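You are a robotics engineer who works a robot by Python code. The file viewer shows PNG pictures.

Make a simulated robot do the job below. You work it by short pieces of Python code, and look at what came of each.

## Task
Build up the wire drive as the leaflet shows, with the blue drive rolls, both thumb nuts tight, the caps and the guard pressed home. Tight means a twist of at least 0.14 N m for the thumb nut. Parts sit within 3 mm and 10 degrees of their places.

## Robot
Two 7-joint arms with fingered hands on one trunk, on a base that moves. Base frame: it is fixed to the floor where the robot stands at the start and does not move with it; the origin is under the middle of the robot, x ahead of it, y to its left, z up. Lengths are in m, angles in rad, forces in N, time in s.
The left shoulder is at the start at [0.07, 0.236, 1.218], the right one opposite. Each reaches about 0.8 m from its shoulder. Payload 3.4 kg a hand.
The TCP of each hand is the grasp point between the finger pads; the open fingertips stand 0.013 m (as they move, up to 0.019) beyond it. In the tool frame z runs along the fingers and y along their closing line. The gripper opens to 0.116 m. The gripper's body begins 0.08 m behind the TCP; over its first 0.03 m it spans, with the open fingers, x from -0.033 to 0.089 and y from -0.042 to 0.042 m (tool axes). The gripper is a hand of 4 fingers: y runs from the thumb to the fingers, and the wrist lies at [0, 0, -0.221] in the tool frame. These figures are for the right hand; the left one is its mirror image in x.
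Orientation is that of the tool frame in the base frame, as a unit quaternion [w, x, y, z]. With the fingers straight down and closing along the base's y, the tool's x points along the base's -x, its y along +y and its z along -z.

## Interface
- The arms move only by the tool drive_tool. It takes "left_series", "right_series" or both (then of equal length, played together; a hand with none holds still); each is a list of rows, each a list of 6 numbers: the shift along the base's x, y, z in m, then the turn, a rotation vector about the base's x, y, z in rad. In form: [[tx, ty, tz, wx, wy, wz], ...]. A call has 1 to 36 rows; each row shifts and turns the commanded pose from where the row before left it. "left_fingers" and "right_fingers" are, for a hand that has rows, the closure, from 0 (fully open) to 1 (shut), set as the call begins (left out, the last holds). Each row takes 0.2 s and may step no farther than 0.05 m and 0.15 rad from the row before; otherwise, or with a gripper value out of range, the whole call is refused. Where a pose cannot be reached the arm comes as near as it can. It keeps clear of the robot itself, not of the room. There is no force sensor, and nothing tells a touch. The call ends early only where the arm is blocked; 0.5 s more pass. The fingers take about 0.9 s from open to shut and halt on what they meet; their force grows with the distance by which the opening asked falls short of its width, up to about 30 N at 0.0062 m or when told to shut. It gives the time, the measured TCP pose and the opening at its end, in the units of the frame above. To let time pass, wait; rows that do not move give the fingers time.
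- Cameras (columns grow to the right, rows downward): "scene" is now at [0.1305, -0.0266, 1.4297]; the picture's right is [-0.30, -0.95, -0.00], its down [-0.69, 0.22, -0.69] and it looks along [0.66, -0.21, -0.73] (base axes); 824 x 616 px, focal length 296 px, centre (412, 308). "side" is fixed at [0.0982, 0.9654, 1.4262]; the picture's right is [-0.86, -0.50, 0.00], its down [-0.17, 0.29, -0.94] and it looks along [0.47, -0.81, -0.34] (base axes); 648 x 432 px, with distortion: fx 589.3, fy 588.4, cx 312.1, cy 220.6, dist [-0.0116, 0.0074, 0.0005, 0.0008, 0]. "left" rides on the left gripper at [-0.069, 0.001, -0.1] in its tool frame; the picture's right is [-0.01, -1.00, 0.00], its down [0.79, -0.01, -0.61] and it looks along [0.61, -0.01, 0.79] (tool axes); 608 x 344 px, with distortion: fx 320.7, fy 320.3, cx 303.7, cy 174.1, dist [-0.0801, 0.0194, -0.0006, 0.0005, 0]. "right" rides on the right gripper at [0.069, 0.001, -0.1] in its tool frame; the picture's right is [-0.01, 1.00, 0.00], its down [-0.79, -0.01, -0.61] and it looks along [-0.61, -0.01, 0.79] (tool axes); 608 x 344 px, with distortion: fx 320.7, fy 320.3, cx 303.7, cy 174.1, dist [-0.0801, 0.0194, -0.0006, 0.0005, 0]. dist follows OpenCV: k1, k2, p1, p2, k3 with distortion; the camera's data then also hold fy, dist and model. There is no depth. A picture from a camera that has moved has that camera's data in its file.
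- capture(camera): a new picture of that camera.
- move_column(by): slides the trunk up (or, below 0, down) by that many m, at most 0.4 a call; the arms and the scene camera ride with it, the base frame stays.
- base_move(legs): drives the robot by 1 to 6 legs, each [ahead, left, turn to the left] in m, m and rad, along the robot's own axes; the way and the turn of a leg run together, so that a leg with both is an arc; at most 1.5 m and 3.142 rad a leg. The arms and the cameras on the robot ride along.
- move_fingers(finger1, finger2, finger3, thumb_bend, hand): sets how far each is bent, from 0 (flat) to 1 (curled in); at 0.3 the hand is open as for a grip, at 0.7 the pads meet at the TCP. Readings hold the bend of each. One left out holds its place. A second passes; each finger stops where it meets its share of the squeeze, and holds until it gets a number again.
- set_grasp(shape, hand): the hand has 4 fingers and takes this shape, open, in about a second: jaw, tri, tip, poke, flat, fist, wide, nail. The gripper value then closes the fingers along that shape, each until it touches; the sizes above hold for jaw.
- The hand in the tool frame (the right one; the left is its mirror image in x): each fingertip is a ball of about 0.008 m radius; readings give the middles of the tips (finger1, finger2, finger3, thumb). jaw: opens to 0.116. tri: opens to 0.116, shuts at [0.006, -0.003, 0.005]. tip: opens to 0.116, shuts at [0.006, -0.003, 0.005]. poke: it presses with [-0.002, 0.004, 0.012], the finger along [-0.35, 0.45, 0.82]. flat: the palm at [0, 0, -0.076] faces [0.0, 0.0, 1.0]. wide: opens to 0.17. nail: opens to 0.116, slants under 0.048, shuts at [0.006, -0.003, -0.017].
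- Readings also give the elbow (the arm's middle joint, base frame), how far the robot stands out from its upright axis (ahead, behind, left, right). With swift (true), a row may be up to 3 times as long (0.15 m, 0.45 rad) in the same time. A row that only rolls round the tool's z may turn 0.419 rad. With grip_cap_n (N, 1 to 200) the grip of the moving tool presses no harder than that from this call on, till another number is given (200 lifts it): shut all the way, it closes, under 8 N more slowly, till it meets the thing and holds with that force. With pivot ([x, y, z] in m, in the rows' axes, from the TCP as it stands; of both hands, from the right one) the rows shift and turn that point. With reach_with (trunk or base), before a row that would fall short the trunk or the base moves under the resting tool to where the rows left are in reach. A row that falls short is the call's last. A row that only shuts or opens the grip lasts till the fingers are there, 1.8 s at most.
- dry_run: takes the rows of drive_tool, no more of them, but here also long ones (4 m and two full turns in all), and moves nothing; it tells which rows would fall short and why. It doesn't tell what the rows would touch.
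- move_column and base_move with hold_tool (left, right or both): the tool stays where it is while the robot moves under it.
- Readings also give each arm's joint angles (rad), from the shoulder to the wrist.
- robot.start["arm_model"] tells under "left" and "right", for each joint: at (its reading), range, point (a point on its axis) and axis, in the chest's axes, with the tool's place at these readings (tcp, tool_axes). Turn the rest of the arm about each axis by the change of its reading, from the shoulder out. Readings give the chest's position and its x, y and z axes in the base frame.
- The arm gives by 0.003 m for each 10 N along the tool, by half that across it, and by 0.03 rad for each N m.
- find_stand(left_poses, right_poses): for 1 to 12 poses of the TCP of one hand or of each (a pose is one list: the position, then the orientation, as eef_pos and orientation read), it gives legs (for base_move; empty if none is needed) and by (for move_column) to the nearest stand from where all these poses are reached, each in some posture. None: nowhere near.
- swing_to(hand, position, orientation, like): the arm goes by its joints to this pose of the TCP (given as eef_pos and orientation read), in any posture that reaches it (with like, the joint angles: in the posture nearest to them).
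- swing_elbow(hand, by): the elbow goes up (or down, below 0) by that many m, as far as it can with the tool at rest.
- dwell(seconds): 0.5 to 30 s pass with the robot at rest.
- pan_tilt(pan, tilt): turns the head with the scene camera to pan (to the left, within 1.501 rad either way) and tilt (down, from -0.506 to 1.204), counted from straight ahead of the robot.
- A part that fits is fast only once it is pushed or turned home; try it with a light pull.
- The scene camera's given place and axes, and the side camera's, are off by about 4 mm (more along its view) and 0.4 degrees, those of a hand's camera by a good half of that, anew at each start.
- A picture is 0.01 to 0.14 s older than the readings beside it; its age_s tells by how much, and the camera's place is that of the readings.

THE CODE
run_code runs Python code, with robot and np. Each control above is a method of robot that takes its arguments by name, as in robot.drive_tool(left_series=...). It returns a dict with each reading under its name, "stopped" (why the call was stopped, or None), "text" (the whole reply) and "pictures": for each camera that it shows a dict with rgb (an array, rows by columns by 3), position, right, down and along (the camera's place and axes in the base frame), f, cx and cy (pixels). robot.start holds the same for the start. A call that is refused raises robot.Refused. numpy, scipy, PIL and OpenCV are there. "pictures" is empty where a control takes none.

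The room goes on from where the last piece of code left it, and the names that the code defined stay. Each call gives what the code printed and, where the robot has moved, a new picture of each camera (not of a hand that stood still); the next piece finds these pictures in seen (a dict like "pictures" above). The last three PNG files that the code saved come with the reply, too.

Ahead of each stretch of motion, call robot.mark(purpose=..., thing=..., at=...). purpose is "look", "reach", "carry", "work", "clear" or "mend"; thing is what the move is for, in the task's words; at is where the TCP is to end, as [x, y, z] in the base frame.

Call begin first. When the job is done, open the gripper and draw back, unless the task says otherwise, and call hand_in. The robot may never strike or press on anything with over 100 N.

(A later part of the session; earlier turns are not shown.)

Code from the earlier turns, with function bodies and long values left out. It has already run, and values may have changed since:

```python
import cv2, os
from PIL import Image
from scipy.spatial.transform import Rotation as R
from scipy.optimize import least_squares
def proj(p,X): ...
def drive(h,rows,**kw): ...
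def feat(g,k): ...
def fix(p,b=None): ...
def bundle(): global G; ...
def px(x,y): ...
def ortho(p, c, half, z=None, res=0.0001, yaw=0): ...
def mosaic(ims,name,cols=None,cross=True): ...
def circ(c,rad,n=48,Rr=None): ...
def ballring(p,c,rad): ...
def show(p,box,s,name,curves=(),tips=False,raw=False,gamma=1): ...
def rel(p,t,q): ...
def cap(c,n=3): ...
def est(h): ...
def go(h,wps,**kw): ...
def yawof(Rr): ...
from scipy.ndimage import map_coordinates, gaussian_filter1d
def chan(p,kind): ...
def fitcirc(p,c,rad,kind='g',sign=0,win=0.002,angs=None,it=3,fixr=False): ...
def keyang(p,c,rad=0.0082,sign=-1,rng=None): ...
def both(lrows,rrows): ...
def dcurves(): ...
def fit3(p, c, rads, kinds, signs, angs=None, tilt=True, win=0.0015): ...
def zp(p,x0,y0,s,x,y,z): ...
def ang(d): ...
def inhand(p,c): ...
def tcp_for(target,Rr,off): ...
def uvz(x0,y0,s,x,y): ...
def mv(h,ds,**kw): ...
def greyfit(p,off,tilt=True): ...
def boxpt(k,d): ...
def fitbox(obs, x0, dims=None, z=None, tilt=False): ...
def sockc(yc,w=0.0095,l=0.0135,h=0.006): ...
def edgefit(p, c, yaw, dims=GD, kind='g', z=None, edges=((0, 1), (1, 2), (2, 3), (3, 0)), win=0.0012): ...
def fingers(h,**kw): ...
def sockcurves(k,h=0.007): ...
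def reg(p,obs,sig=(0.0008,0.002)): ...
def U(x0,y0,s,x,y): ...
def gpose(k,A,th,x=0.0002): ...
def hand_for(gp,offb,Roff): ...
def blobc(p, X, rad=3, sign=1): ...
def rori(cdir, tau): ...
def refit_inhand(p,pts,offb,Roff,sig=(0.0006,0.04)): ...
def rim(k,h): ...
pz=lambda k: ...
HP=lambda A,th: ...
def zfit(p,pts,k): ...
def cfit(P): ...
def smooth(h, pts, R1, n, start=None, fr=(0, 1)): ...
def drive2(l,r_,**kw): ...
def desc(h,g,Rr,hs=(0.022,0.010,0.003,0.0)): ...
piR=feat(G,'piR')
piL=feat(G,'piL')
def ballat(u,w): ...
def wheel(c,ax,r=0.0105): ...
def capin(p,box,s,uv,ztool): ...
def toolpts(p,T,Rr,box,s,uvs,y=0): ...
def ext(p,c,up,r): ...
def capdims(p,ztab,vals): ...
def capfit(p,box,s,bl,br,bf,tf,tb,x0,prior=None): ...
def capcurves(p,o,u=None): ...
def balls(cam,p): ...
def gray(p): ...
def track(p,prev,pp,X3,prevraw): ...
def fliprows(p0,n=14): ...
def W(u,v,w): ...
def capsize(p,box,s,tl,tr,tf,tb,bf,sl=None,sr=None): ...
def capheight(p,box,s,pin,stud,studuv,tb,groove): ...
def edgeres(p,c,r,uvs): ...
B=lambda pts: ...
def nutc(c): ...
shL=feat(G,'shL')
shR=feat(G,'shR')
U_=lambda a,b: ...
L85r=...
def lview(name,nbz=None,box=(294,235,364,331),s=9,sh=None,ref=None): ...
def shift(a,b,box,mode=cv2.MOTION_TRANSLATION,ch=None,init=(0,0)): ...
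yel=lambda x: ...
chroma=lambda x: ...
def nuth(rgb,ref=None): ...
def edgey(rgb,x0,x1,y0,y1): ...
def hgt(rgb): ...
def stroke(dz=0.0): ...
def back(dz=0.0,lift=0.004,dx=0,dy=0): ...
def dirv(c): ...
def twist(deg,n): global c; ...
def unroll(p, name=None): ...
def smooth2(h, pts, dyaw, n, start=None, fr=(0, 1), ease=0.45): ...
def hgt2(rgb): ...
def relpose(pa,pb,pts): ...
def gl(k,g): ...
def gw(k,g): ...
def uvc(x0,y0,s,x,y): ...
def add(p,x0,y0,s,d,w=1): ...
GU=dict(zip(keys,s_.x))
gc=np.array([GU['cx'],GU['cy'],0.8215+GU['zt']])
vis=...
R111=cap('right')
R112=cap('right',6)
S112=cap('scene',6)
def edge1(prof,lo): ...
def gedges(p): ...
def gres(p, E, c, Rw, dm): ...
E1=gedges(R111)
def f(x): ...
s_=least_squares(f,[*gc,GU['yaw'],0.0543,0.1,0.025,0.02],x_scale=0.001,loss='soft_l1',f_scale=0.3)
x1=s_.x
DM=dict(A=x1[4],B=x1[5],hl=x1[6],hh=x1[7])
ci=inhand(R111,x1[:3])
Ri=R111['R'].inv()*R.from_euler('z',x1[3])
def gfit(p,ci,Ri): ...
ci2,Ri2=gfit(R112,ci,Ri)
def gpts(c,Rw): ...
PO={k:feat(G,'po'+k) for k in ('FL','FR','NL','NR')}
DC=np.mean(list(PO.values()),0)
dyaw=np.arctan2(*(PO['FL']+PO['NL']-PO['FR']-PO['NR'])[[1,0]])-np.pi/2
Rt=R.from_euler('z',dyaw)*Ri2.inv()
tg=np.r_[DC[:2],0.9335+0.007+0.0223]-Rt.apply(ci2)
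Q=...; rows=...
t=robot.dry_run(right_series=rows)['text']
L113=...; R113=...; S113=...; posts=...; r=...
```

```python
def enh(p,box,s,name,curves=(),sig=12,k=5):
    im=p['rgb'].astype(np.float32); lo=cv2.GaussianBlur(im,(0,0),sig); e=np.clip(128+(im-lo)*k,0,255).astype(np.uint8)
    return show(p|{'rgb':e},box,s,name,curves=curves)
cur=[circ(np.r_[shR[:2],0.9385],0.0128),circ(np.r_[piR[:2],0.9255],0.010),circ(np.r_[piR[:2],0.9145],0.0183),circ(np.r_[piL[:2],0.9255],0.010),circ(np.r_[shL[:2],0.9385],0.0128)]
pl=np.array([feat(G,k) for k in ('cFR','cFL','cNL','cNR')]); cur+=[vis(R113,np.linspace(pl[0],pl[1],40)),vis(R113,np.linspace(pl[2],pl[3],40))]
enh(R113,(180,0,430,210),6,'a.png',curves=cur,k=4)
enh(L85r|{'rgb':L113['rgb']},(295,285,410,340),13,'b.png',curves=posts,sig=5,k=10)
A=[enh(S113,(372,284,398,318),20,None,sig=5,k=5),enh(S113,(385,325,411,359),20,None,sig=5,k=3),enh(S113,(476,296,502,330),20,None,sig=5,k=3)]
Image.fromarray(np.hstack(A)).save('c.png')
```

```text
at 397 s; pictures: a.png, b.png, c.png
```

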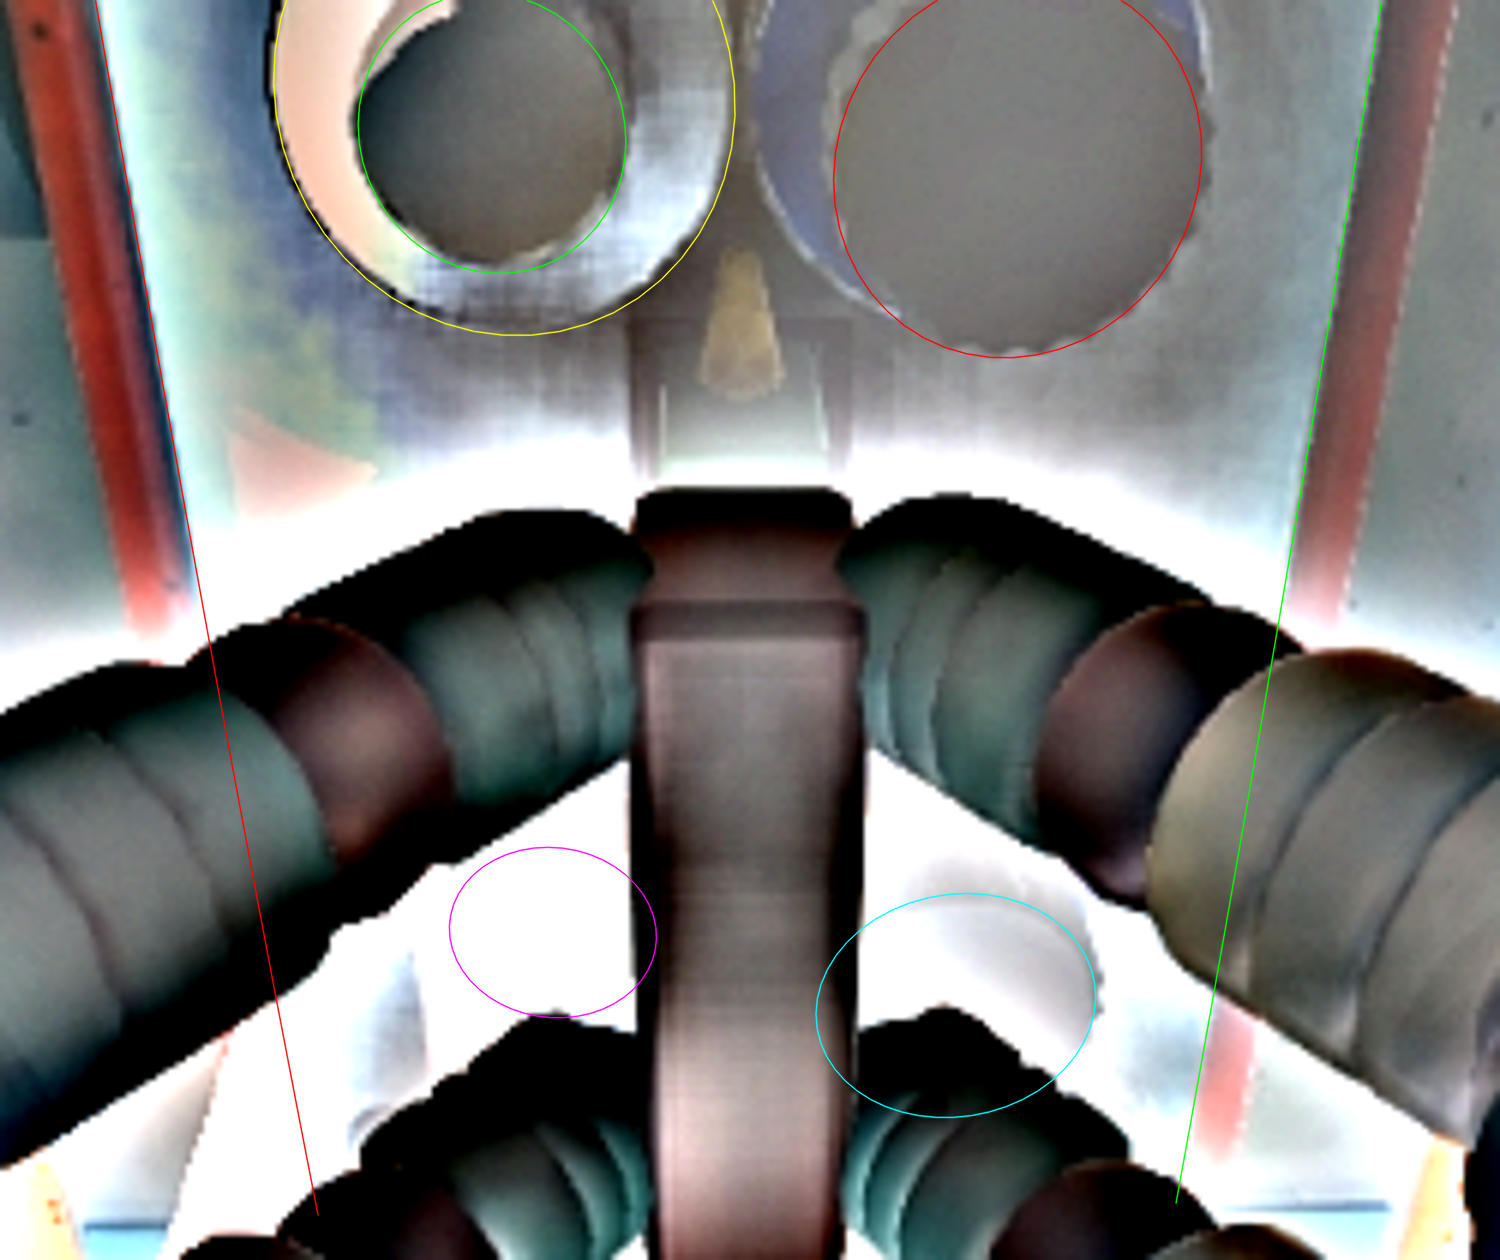

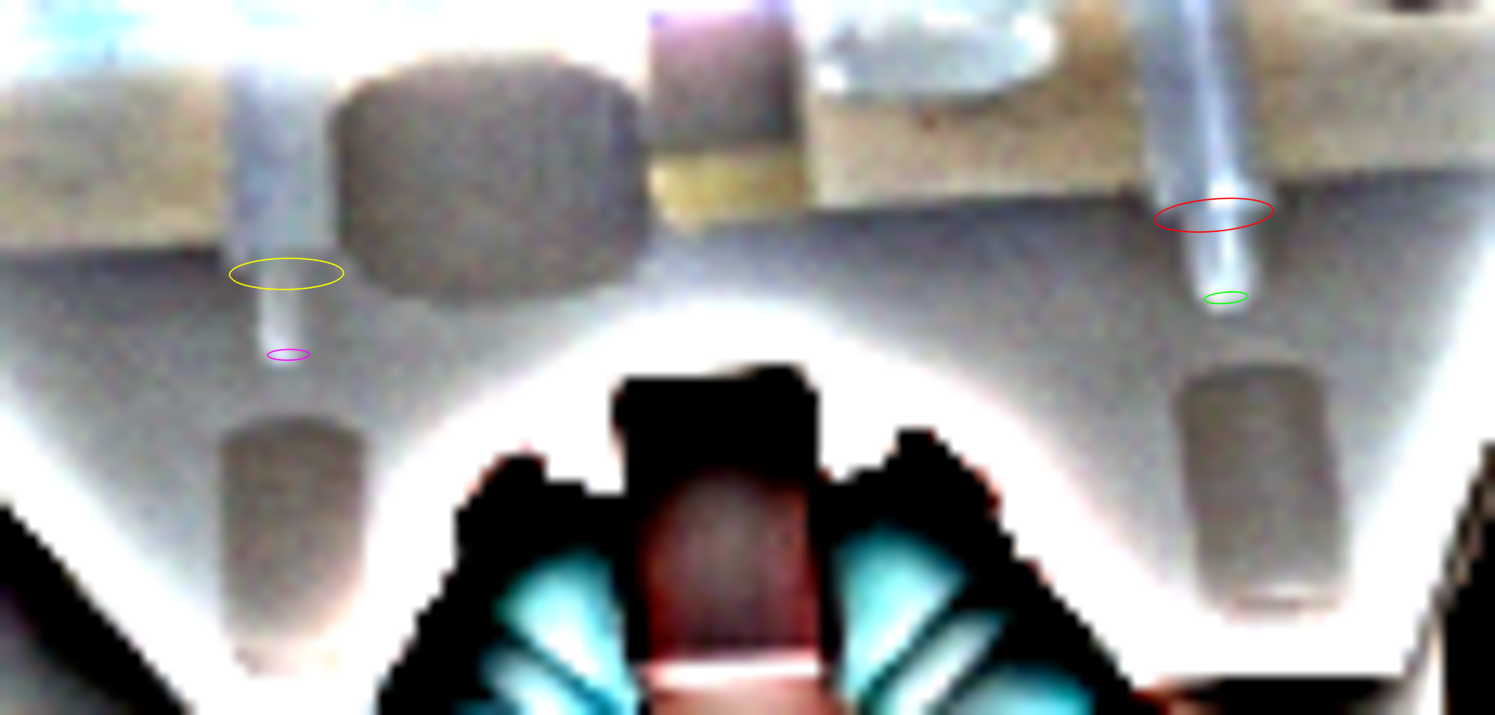

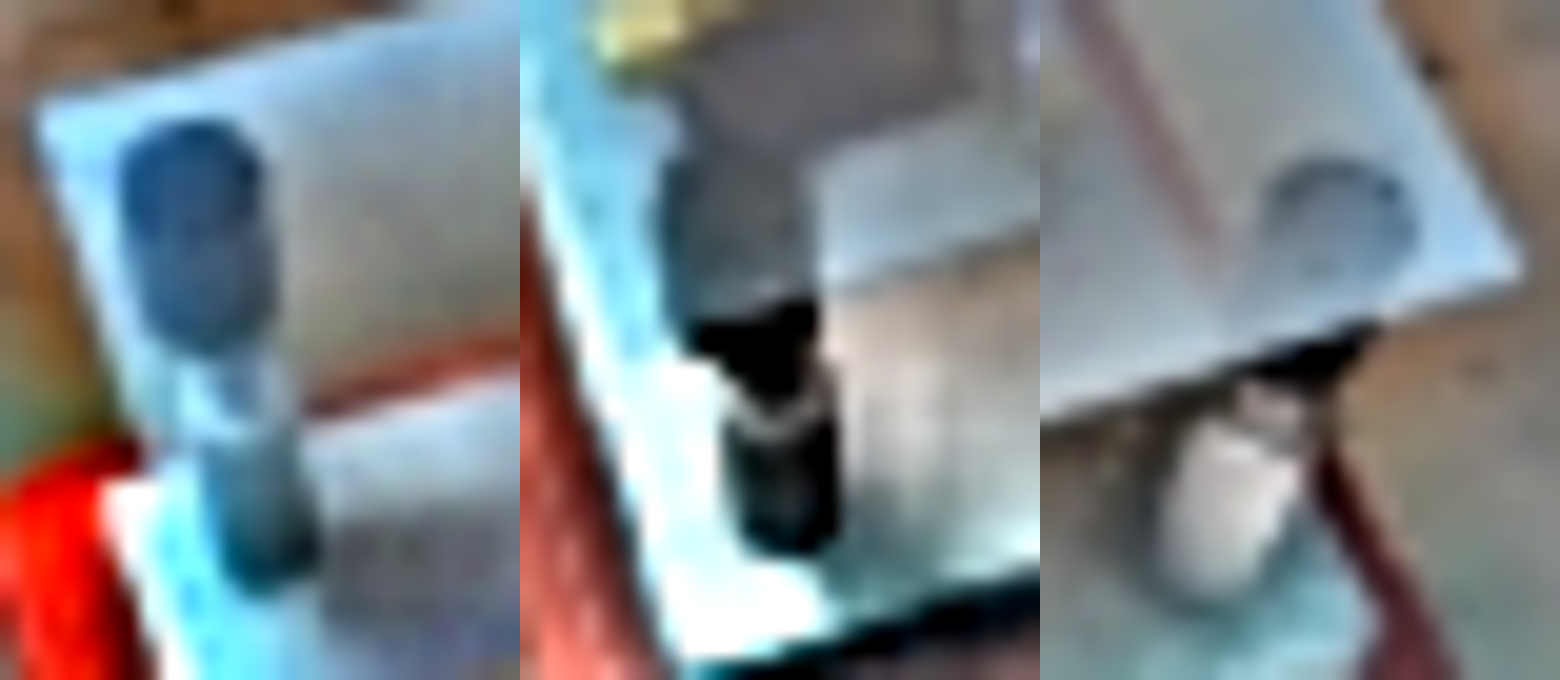

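```python
r=mv('right',[[-0.0007,-0.0003,-0.0025],[-0.0003,-0.0001,-0.003]])
R114=cap('right',6); L114=cap('left',6); S114=cap('scene',6); print(R114['tcp'])
Lq=L85r|{'rgb':L114['rgb']}
a=show(Lq,(270,235,300,295),12,None,gamma=0.8); b=enh(Lq,(295,280,410,340),12,None,sig=5,k=10)
Image.fromarray(np.hstack([a,b])).save('b.png')
A=[enh(S114,(372,284,398,318),20,None,sig=5,k=5),enh(S114,(385,325,411,359),20,None,sig=5,k=3),enh(S114,(476,296,502,330),20,None,sig=5,k=3)]
Image.fromarray(np.hstack(A)).save('c.png')
```

```text
right stopped None t 398.0 pos [ 0.6086 -0.1903  0.9742] rot [ 1.02  0.38 89.35] w 0.0112 q [1.091, 0.892, -1.157, 2.253, -1.766, 1.775, 1.3]
[ 0.6097 -0.1913  0.9744]
at 398 s; pictures: scene, right, side, b.png, c.png
```

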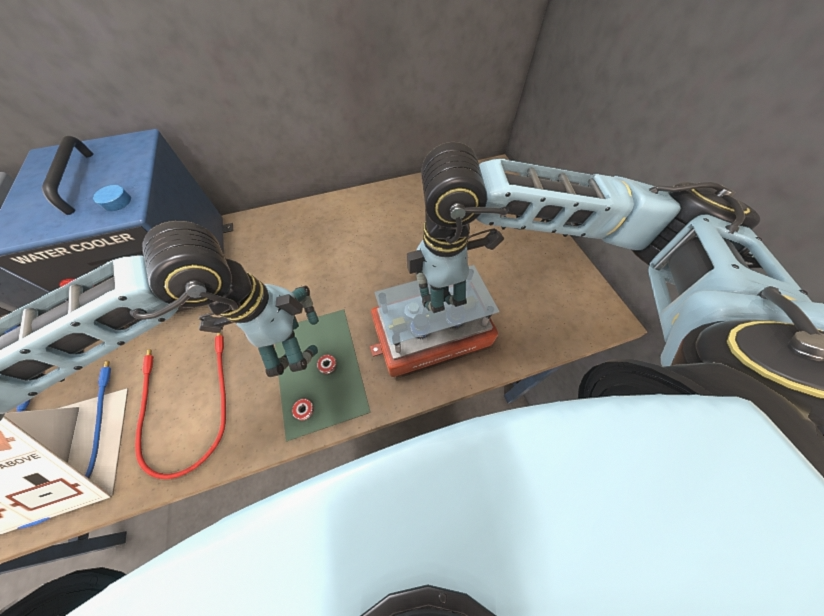

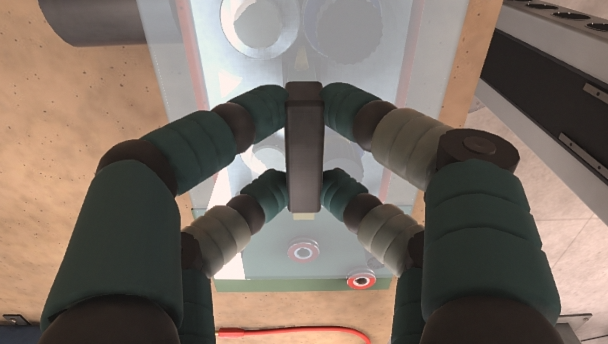

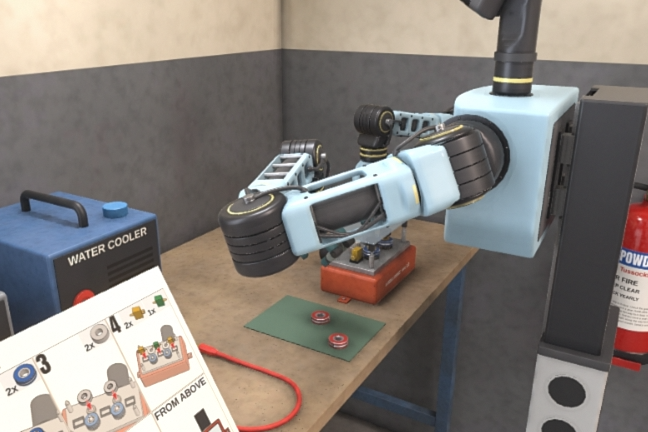

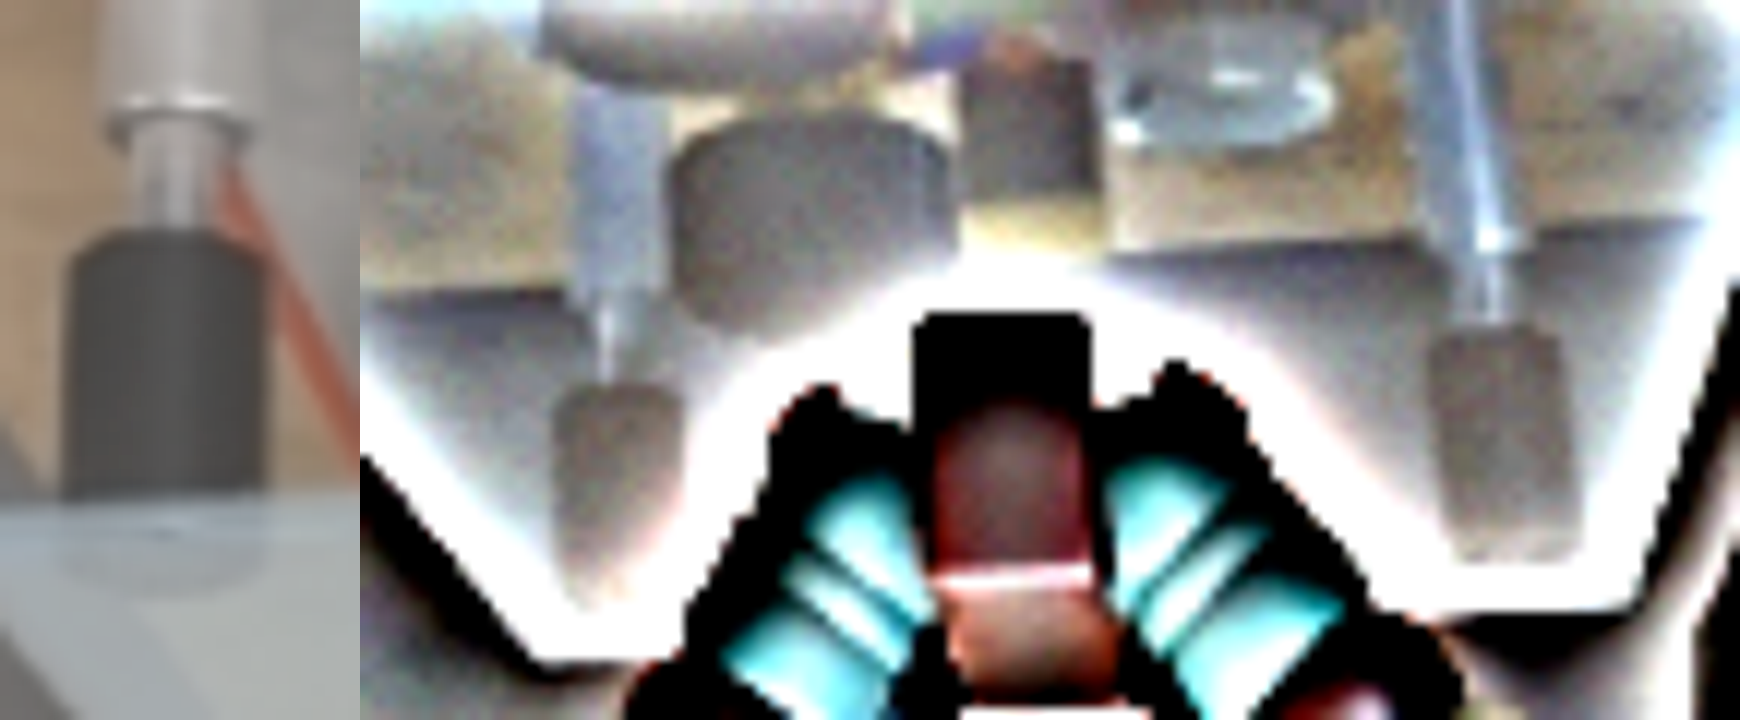

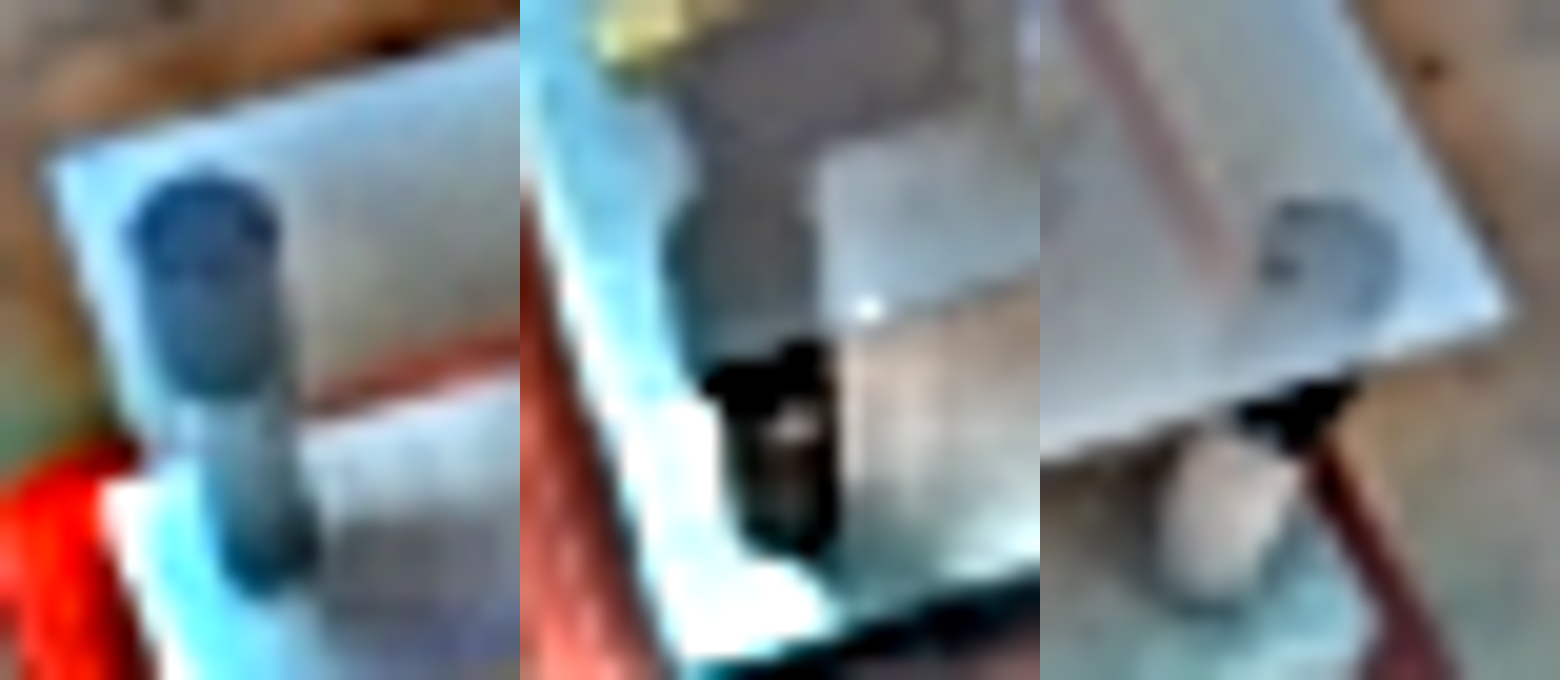

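```python
r=mv('right',[[0,0,-0.002],[0,0,-0.002],[0,0,-0.002],[0,0,-0.001]]); print(r['right_fingertips'])
def look(tag):
    Rp=cap('right',6); Lp=cap('left',6); Sp=cap('scene',6); print(Rp['tcp'])
    Lq=L85r|{'rgb':Lp['rgb']}
    a=show(Lq,(270,230,300,290),12,None,gamma=0.8); b=enh(Lq,(295,275,410,335),12,None,sig=5,k=10)
    Image.fromarray(np.hstack([a,b])).save('b.png')
    show(Sp,(365,255,515,365),10,'c.png',gamma=0.9)
    return Rp,Lq,Sp
R115,L115,S115=look('a')
print(shift(R114['rgb'],R115['rgb'],(290,75,320,100)),shift(R114['rgb'],R115['rgb'],(292,200,318,216)),shift(R114['rgb'],R115['rgb'],(130,50,170,100)))
```

```text
right stopped None t 399.1 pos [ 0.608  -0.1915  0.9683] rot [ 1.02  0.38 89.35] w 0.0112 q [1.08, 0.894, -1.166, 2.253, -1.784, 1.763, 1.295]
[[0.0183, 0.0122, 0.0044], [-0.0184, 0.0122, 0.0037], [-0.0186, -0.0109, 0.0046], [0.0179, -0.0111, 0.0035]]
[ 0.6095 -0.192   0.9683]
[-0.05 -0.12  1.  ] [ 0.1  -0.24  0.99] [-0.06  2.62  0.98]
at 399 s; pictures: scene, right, side, b.png, c.png
```

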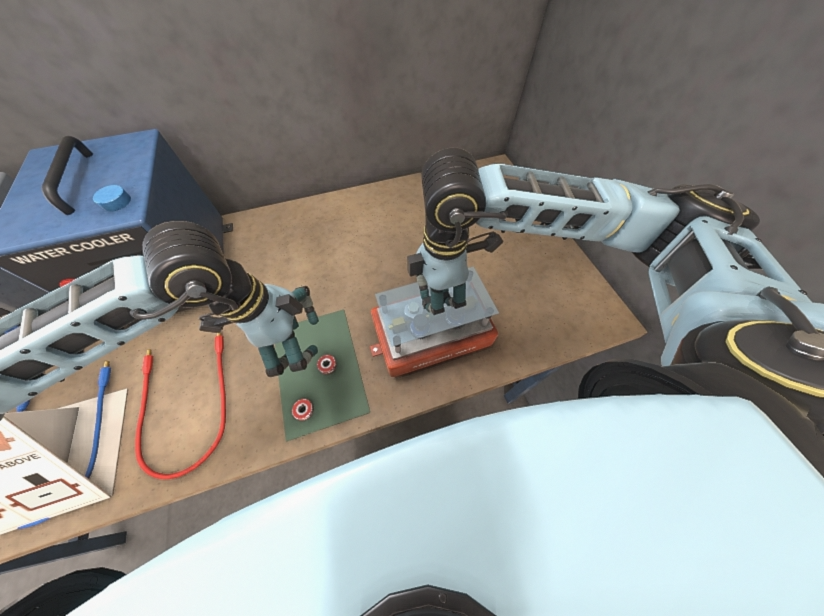

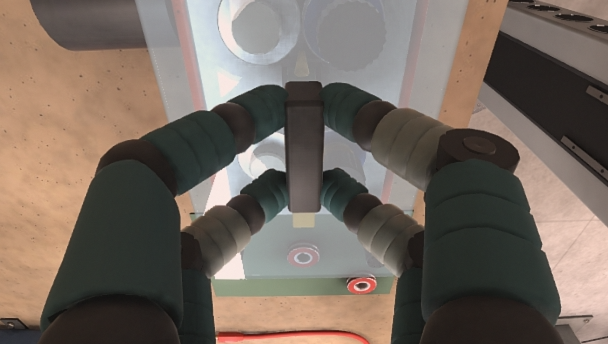

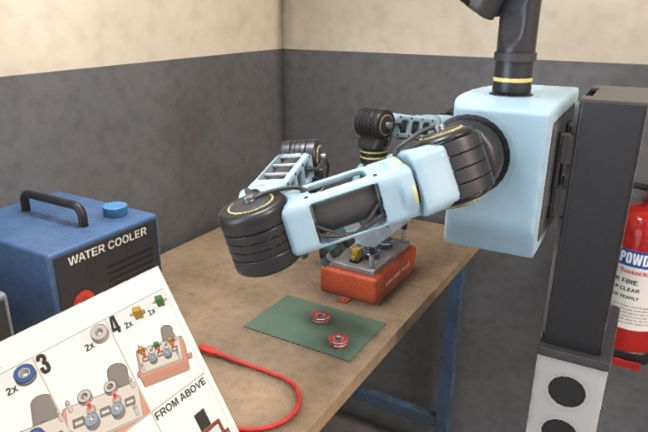

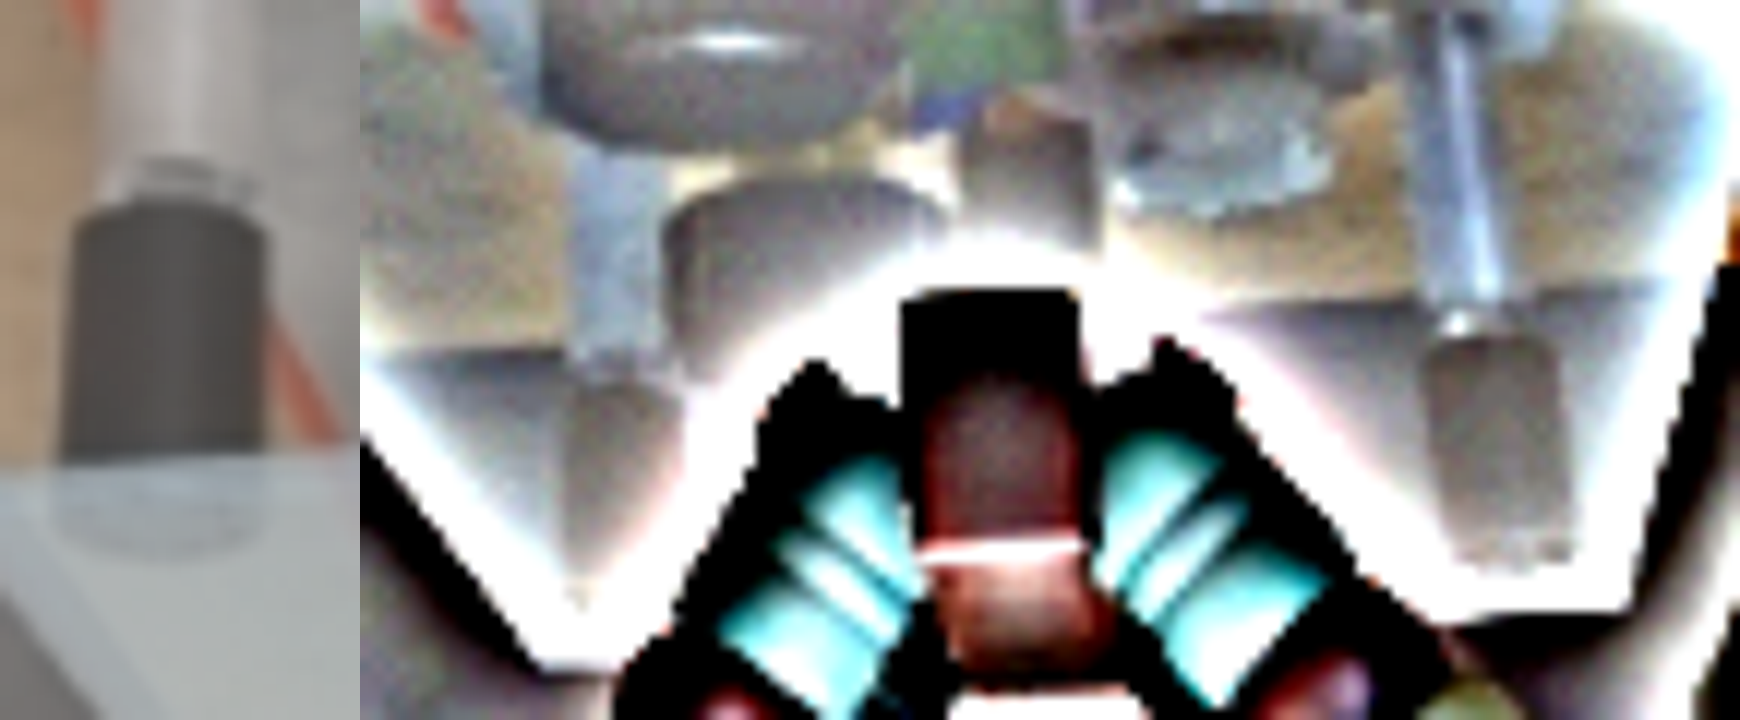

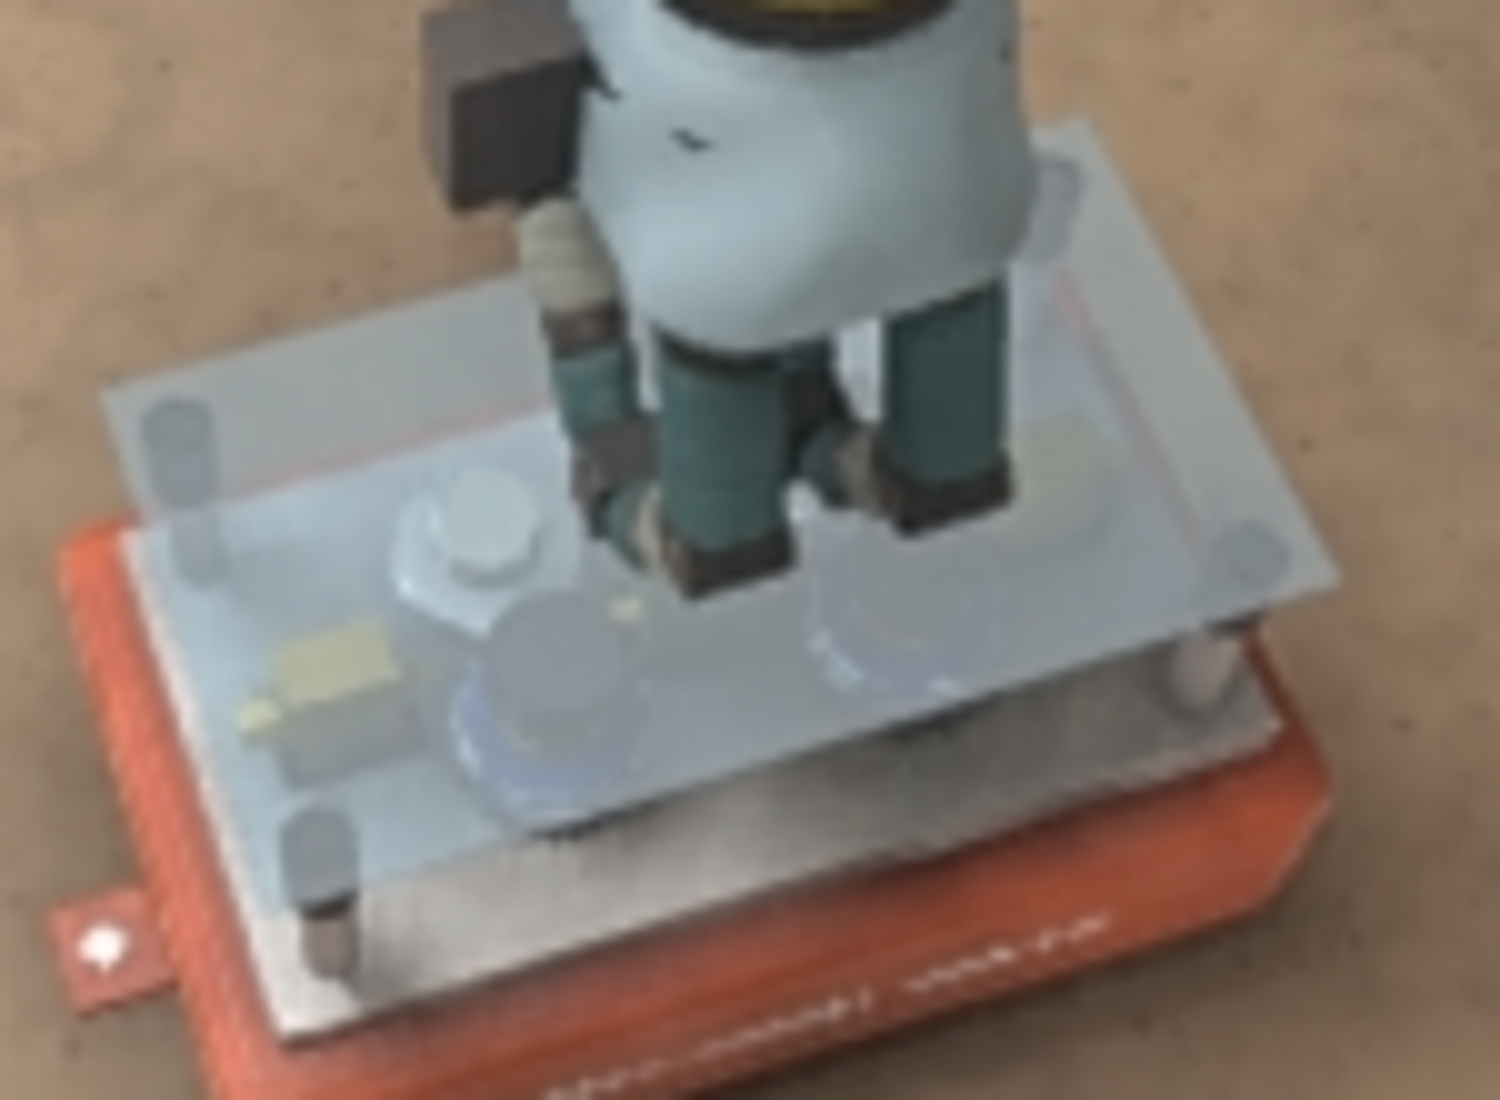

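```python
robot.mark(purpose="work",thing="press the guard home",at=[0.609,-0.1915,0.964])
def sock(L):
    g=L['rgb'].astype(float).mean(2)
    return round(edge1(g[240:252,283:286].mean(1)[::1],240),2)
def plate(L):
    # near edge of the plate's top face (against the dark NL socket and against the green guide)
    im=L['rgb'].astype(float); g=im.mean(2)
    return [round(edge1(g[259:275,282:287].mean(1),259),2), round(edge1(g[255:272,322:330].mean(1),255),2)]
r=mv('right',[[0,0,-0.0015]]*3); print(r['right_fingertips'])
R116,L116,S116=look('a')
for L in (L115,L116): print(np.round(L['rgb'][238:252,283:286].astype(float).mean((1,2))),plate(L))
print(shift(R114['rgb'],R116['rgb'],(290,75,320,100)),shift(R114['rgb'],R116['rgb'],(292,200,318,216)))
```

```text
right stopped None t 399.9 pos [ 0.6088 -0.1924  0.9662] rot [ 1.02  0.13 89.35] w 0.0113 q [1.073, 0.895, -1.171, 2.251, -1.794, 1.756, 1.292]
[[0.0183, 0.0122, 0.0044], [-0.0184, 0.0122, 0.0037], [-0.0186, -0.0109, 0.0046], [0.0179, -0.0111, 0.0035]]
[ 0.6094 -0.1929  0.966 ]
[163. 161. 158. 158. 152. 112. 106. 117.  89.  63.  61.  62.  62.  62.] [np.float64(267.93), np.float64(256.43)]
[149. 148. 147. 146. 111.  67.  56.  59.  60.  61.  61.  61.  61.  61.] [np.float64(264.59), np.float64(261.69)]
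[-0.63  0.02  1.  ] [-0.14  0.04  0.99]
at 400 s; pictures: scene, side, b.png, c.png
```

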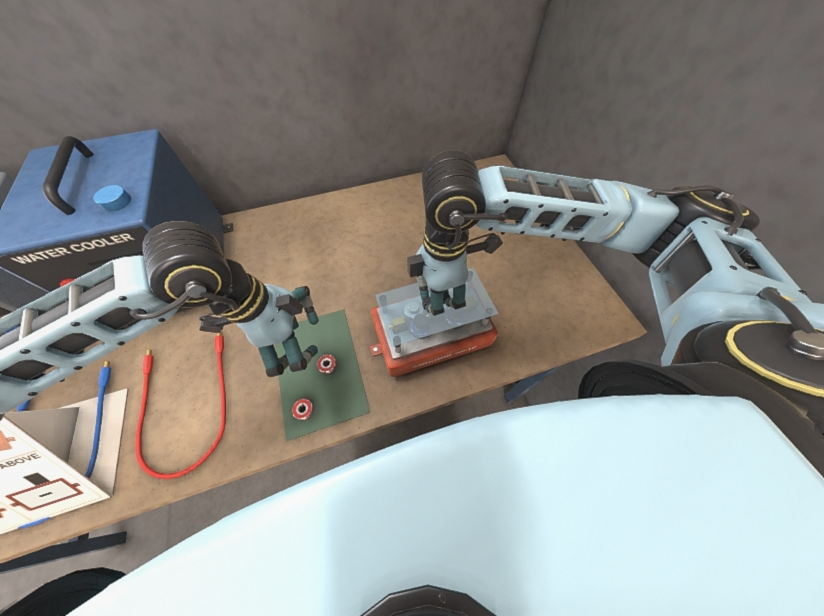

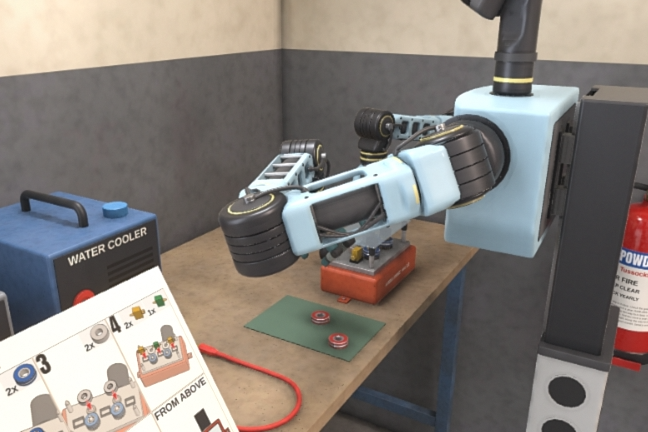

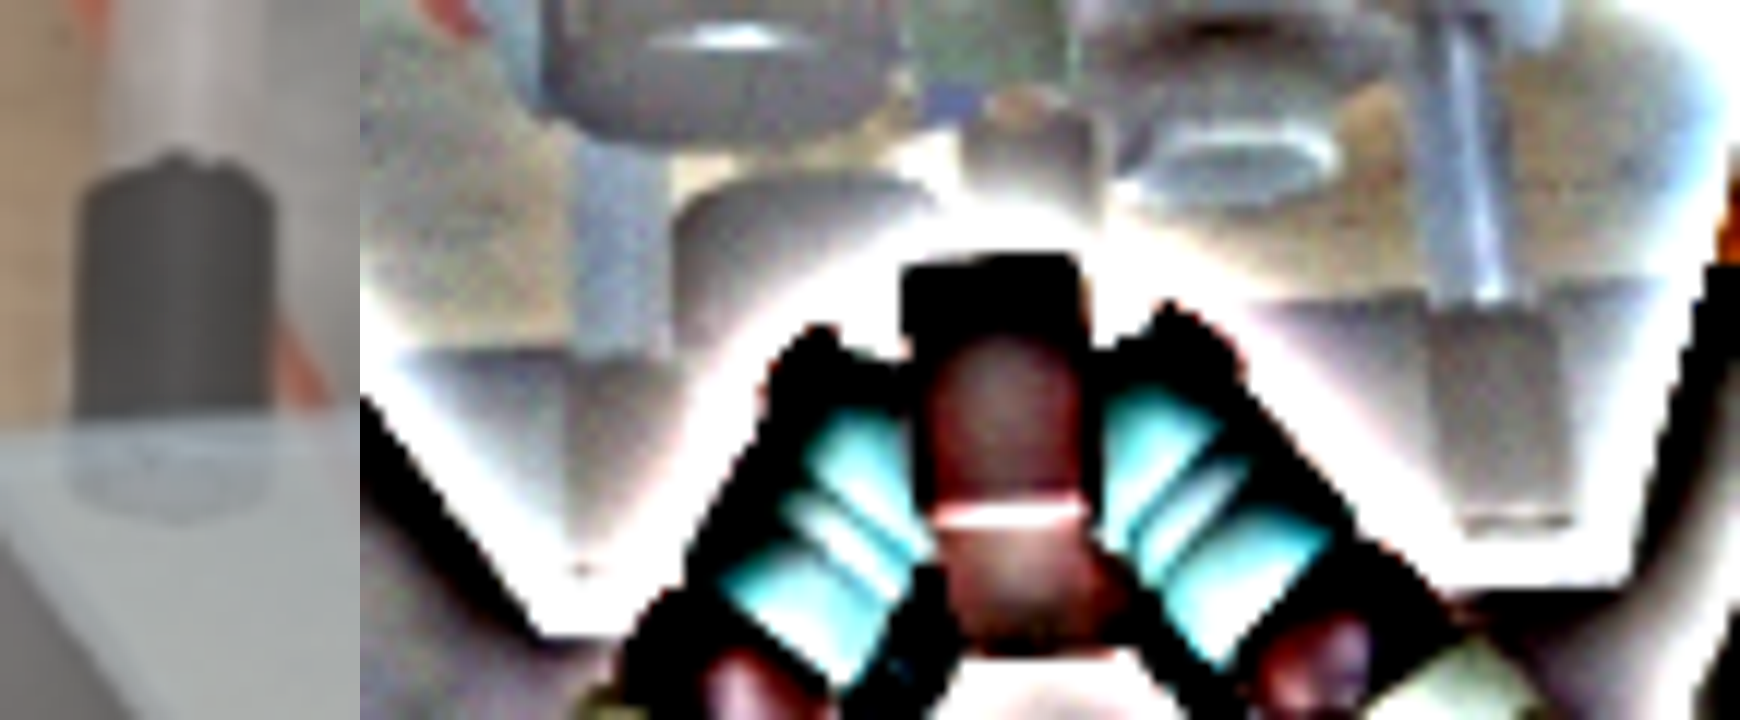

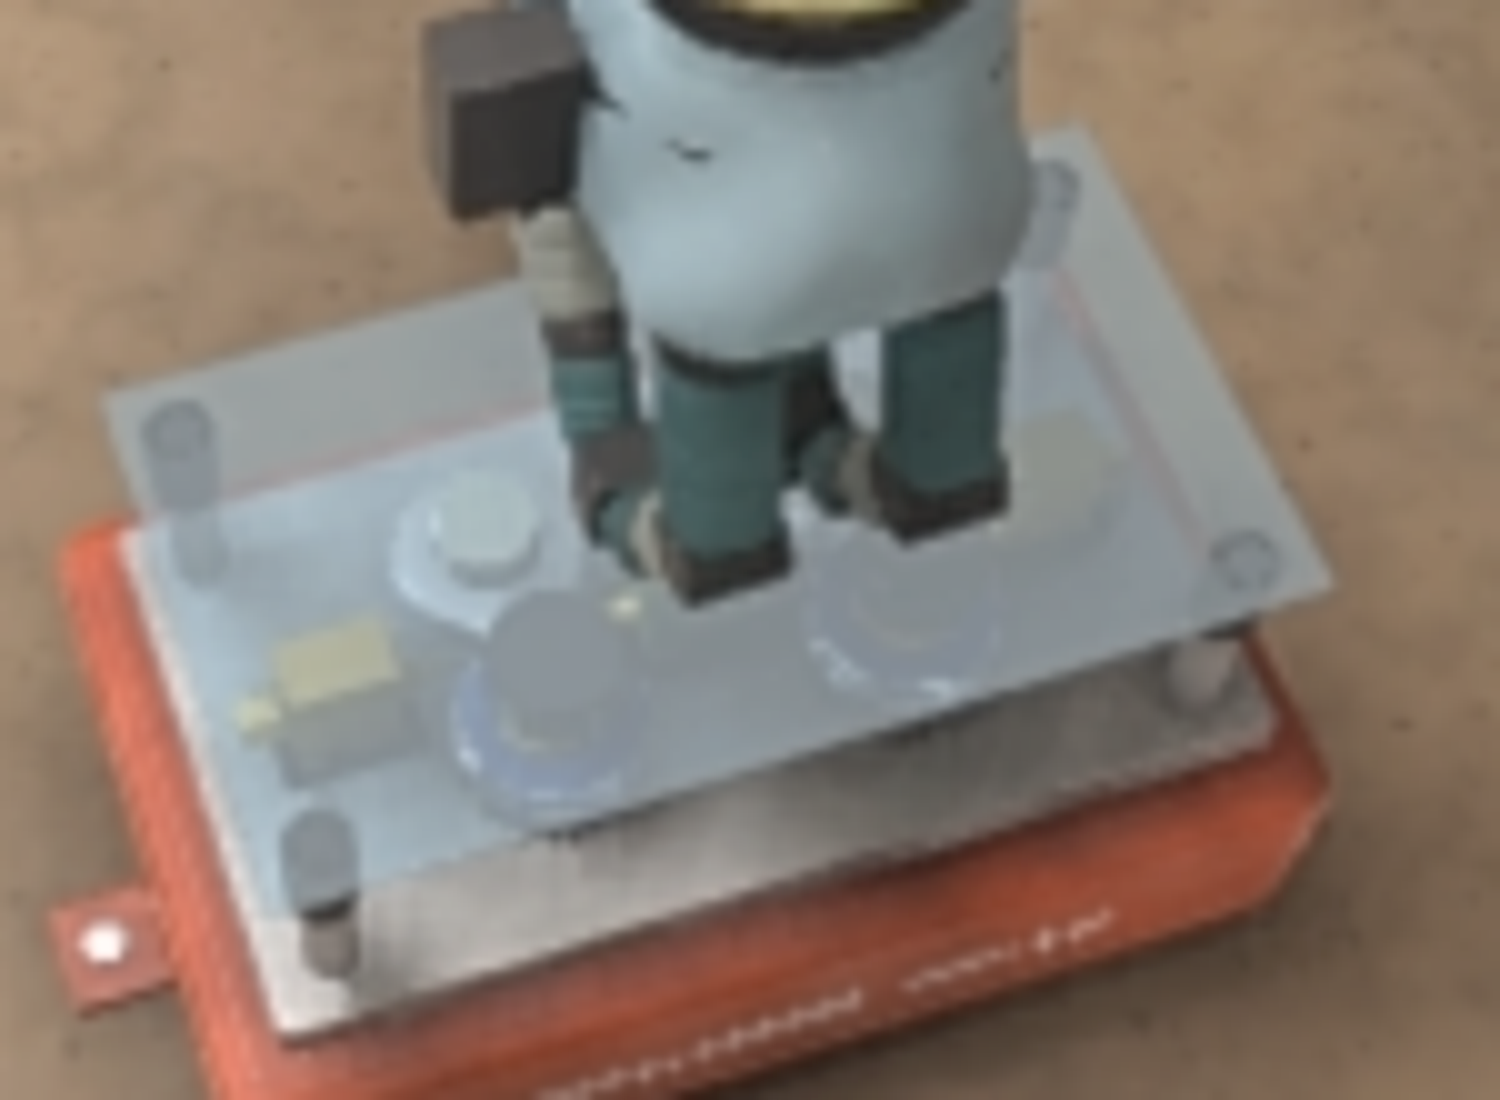

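```python
r=mv('right',[[0,0,-0.0015]]*4); print(r['right_fingertips'])
R117,L117,S117=look('a')
def gstate(L,ref):
    bg=shift(ref['rgb'],L['rgb'],(262,192,345,228))[1]
    return 'bg',bg,'NL plate edge',round(shift(ref['rgb'],L['rgb'],(262,258,292,278))[1]-bg,2),'FL plate edge',round(shift(ref['rgb'],L['rgb'],(396,252,410,270))[1]-bg,2),'handle',round(shift(ref['rgb'],L['rgb'],(341,294,356,302))[1]-bg,2),'far edge R',round(shift(ref['rgb'],L['rgb'],(385,316,408,330))[1]-bg,2),'far edge L',round(shift(ref['rgb'],L['rgb'],(300,318,318,332))[1]-bg,2)
print(gstate(L117,L116))
print(np.round(L117['rgb'][238:252,283:286].astype(float).mean((1,2))),plate(L117))
print(shift(R114['rgb'],R117['rgb'],(290,75,320,100)),shift(R114['rgb'],R117['rgb'],(292,200,318,216)))
```

```text
right stopped None t 400.9 pos [ 0.6086 -0.1922  0.9642] rot [ 0.89  0.13 89.35] w 0.0116 q [1.07, 0.899, -1.171, 2.253, -1.799, 1.751, 1.29]
[[0.0189, 0.0124, 0.0034], [-0.0184, 0.0122, 0.0037], [-0.0186, -0.0109, 0.0046], [0.0179, -0.0111, 0.0035]]
[ 0.6097 -0.1924  0.9643]
('bg', np.float64(0.05), 'NL plate edge', np.float64(-0.65), 'FL plate edge', np.float64(-0.06), 'handle', np.float64(-0.75), 'far edge R', np.float64(-0.81), 'far edge L', np.float64(-0.89))
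[153. 151. 149. 151. 153.  75.  55.  60.  60.  60.  61.  60.  60.  60.] [np.float64(264.06), np.float64(256.74)]
[-0.02  0.51  1.  ] [-0.43  0.66  0.99]
at 401 s; pictures: scene, side, b.png, c.png
```

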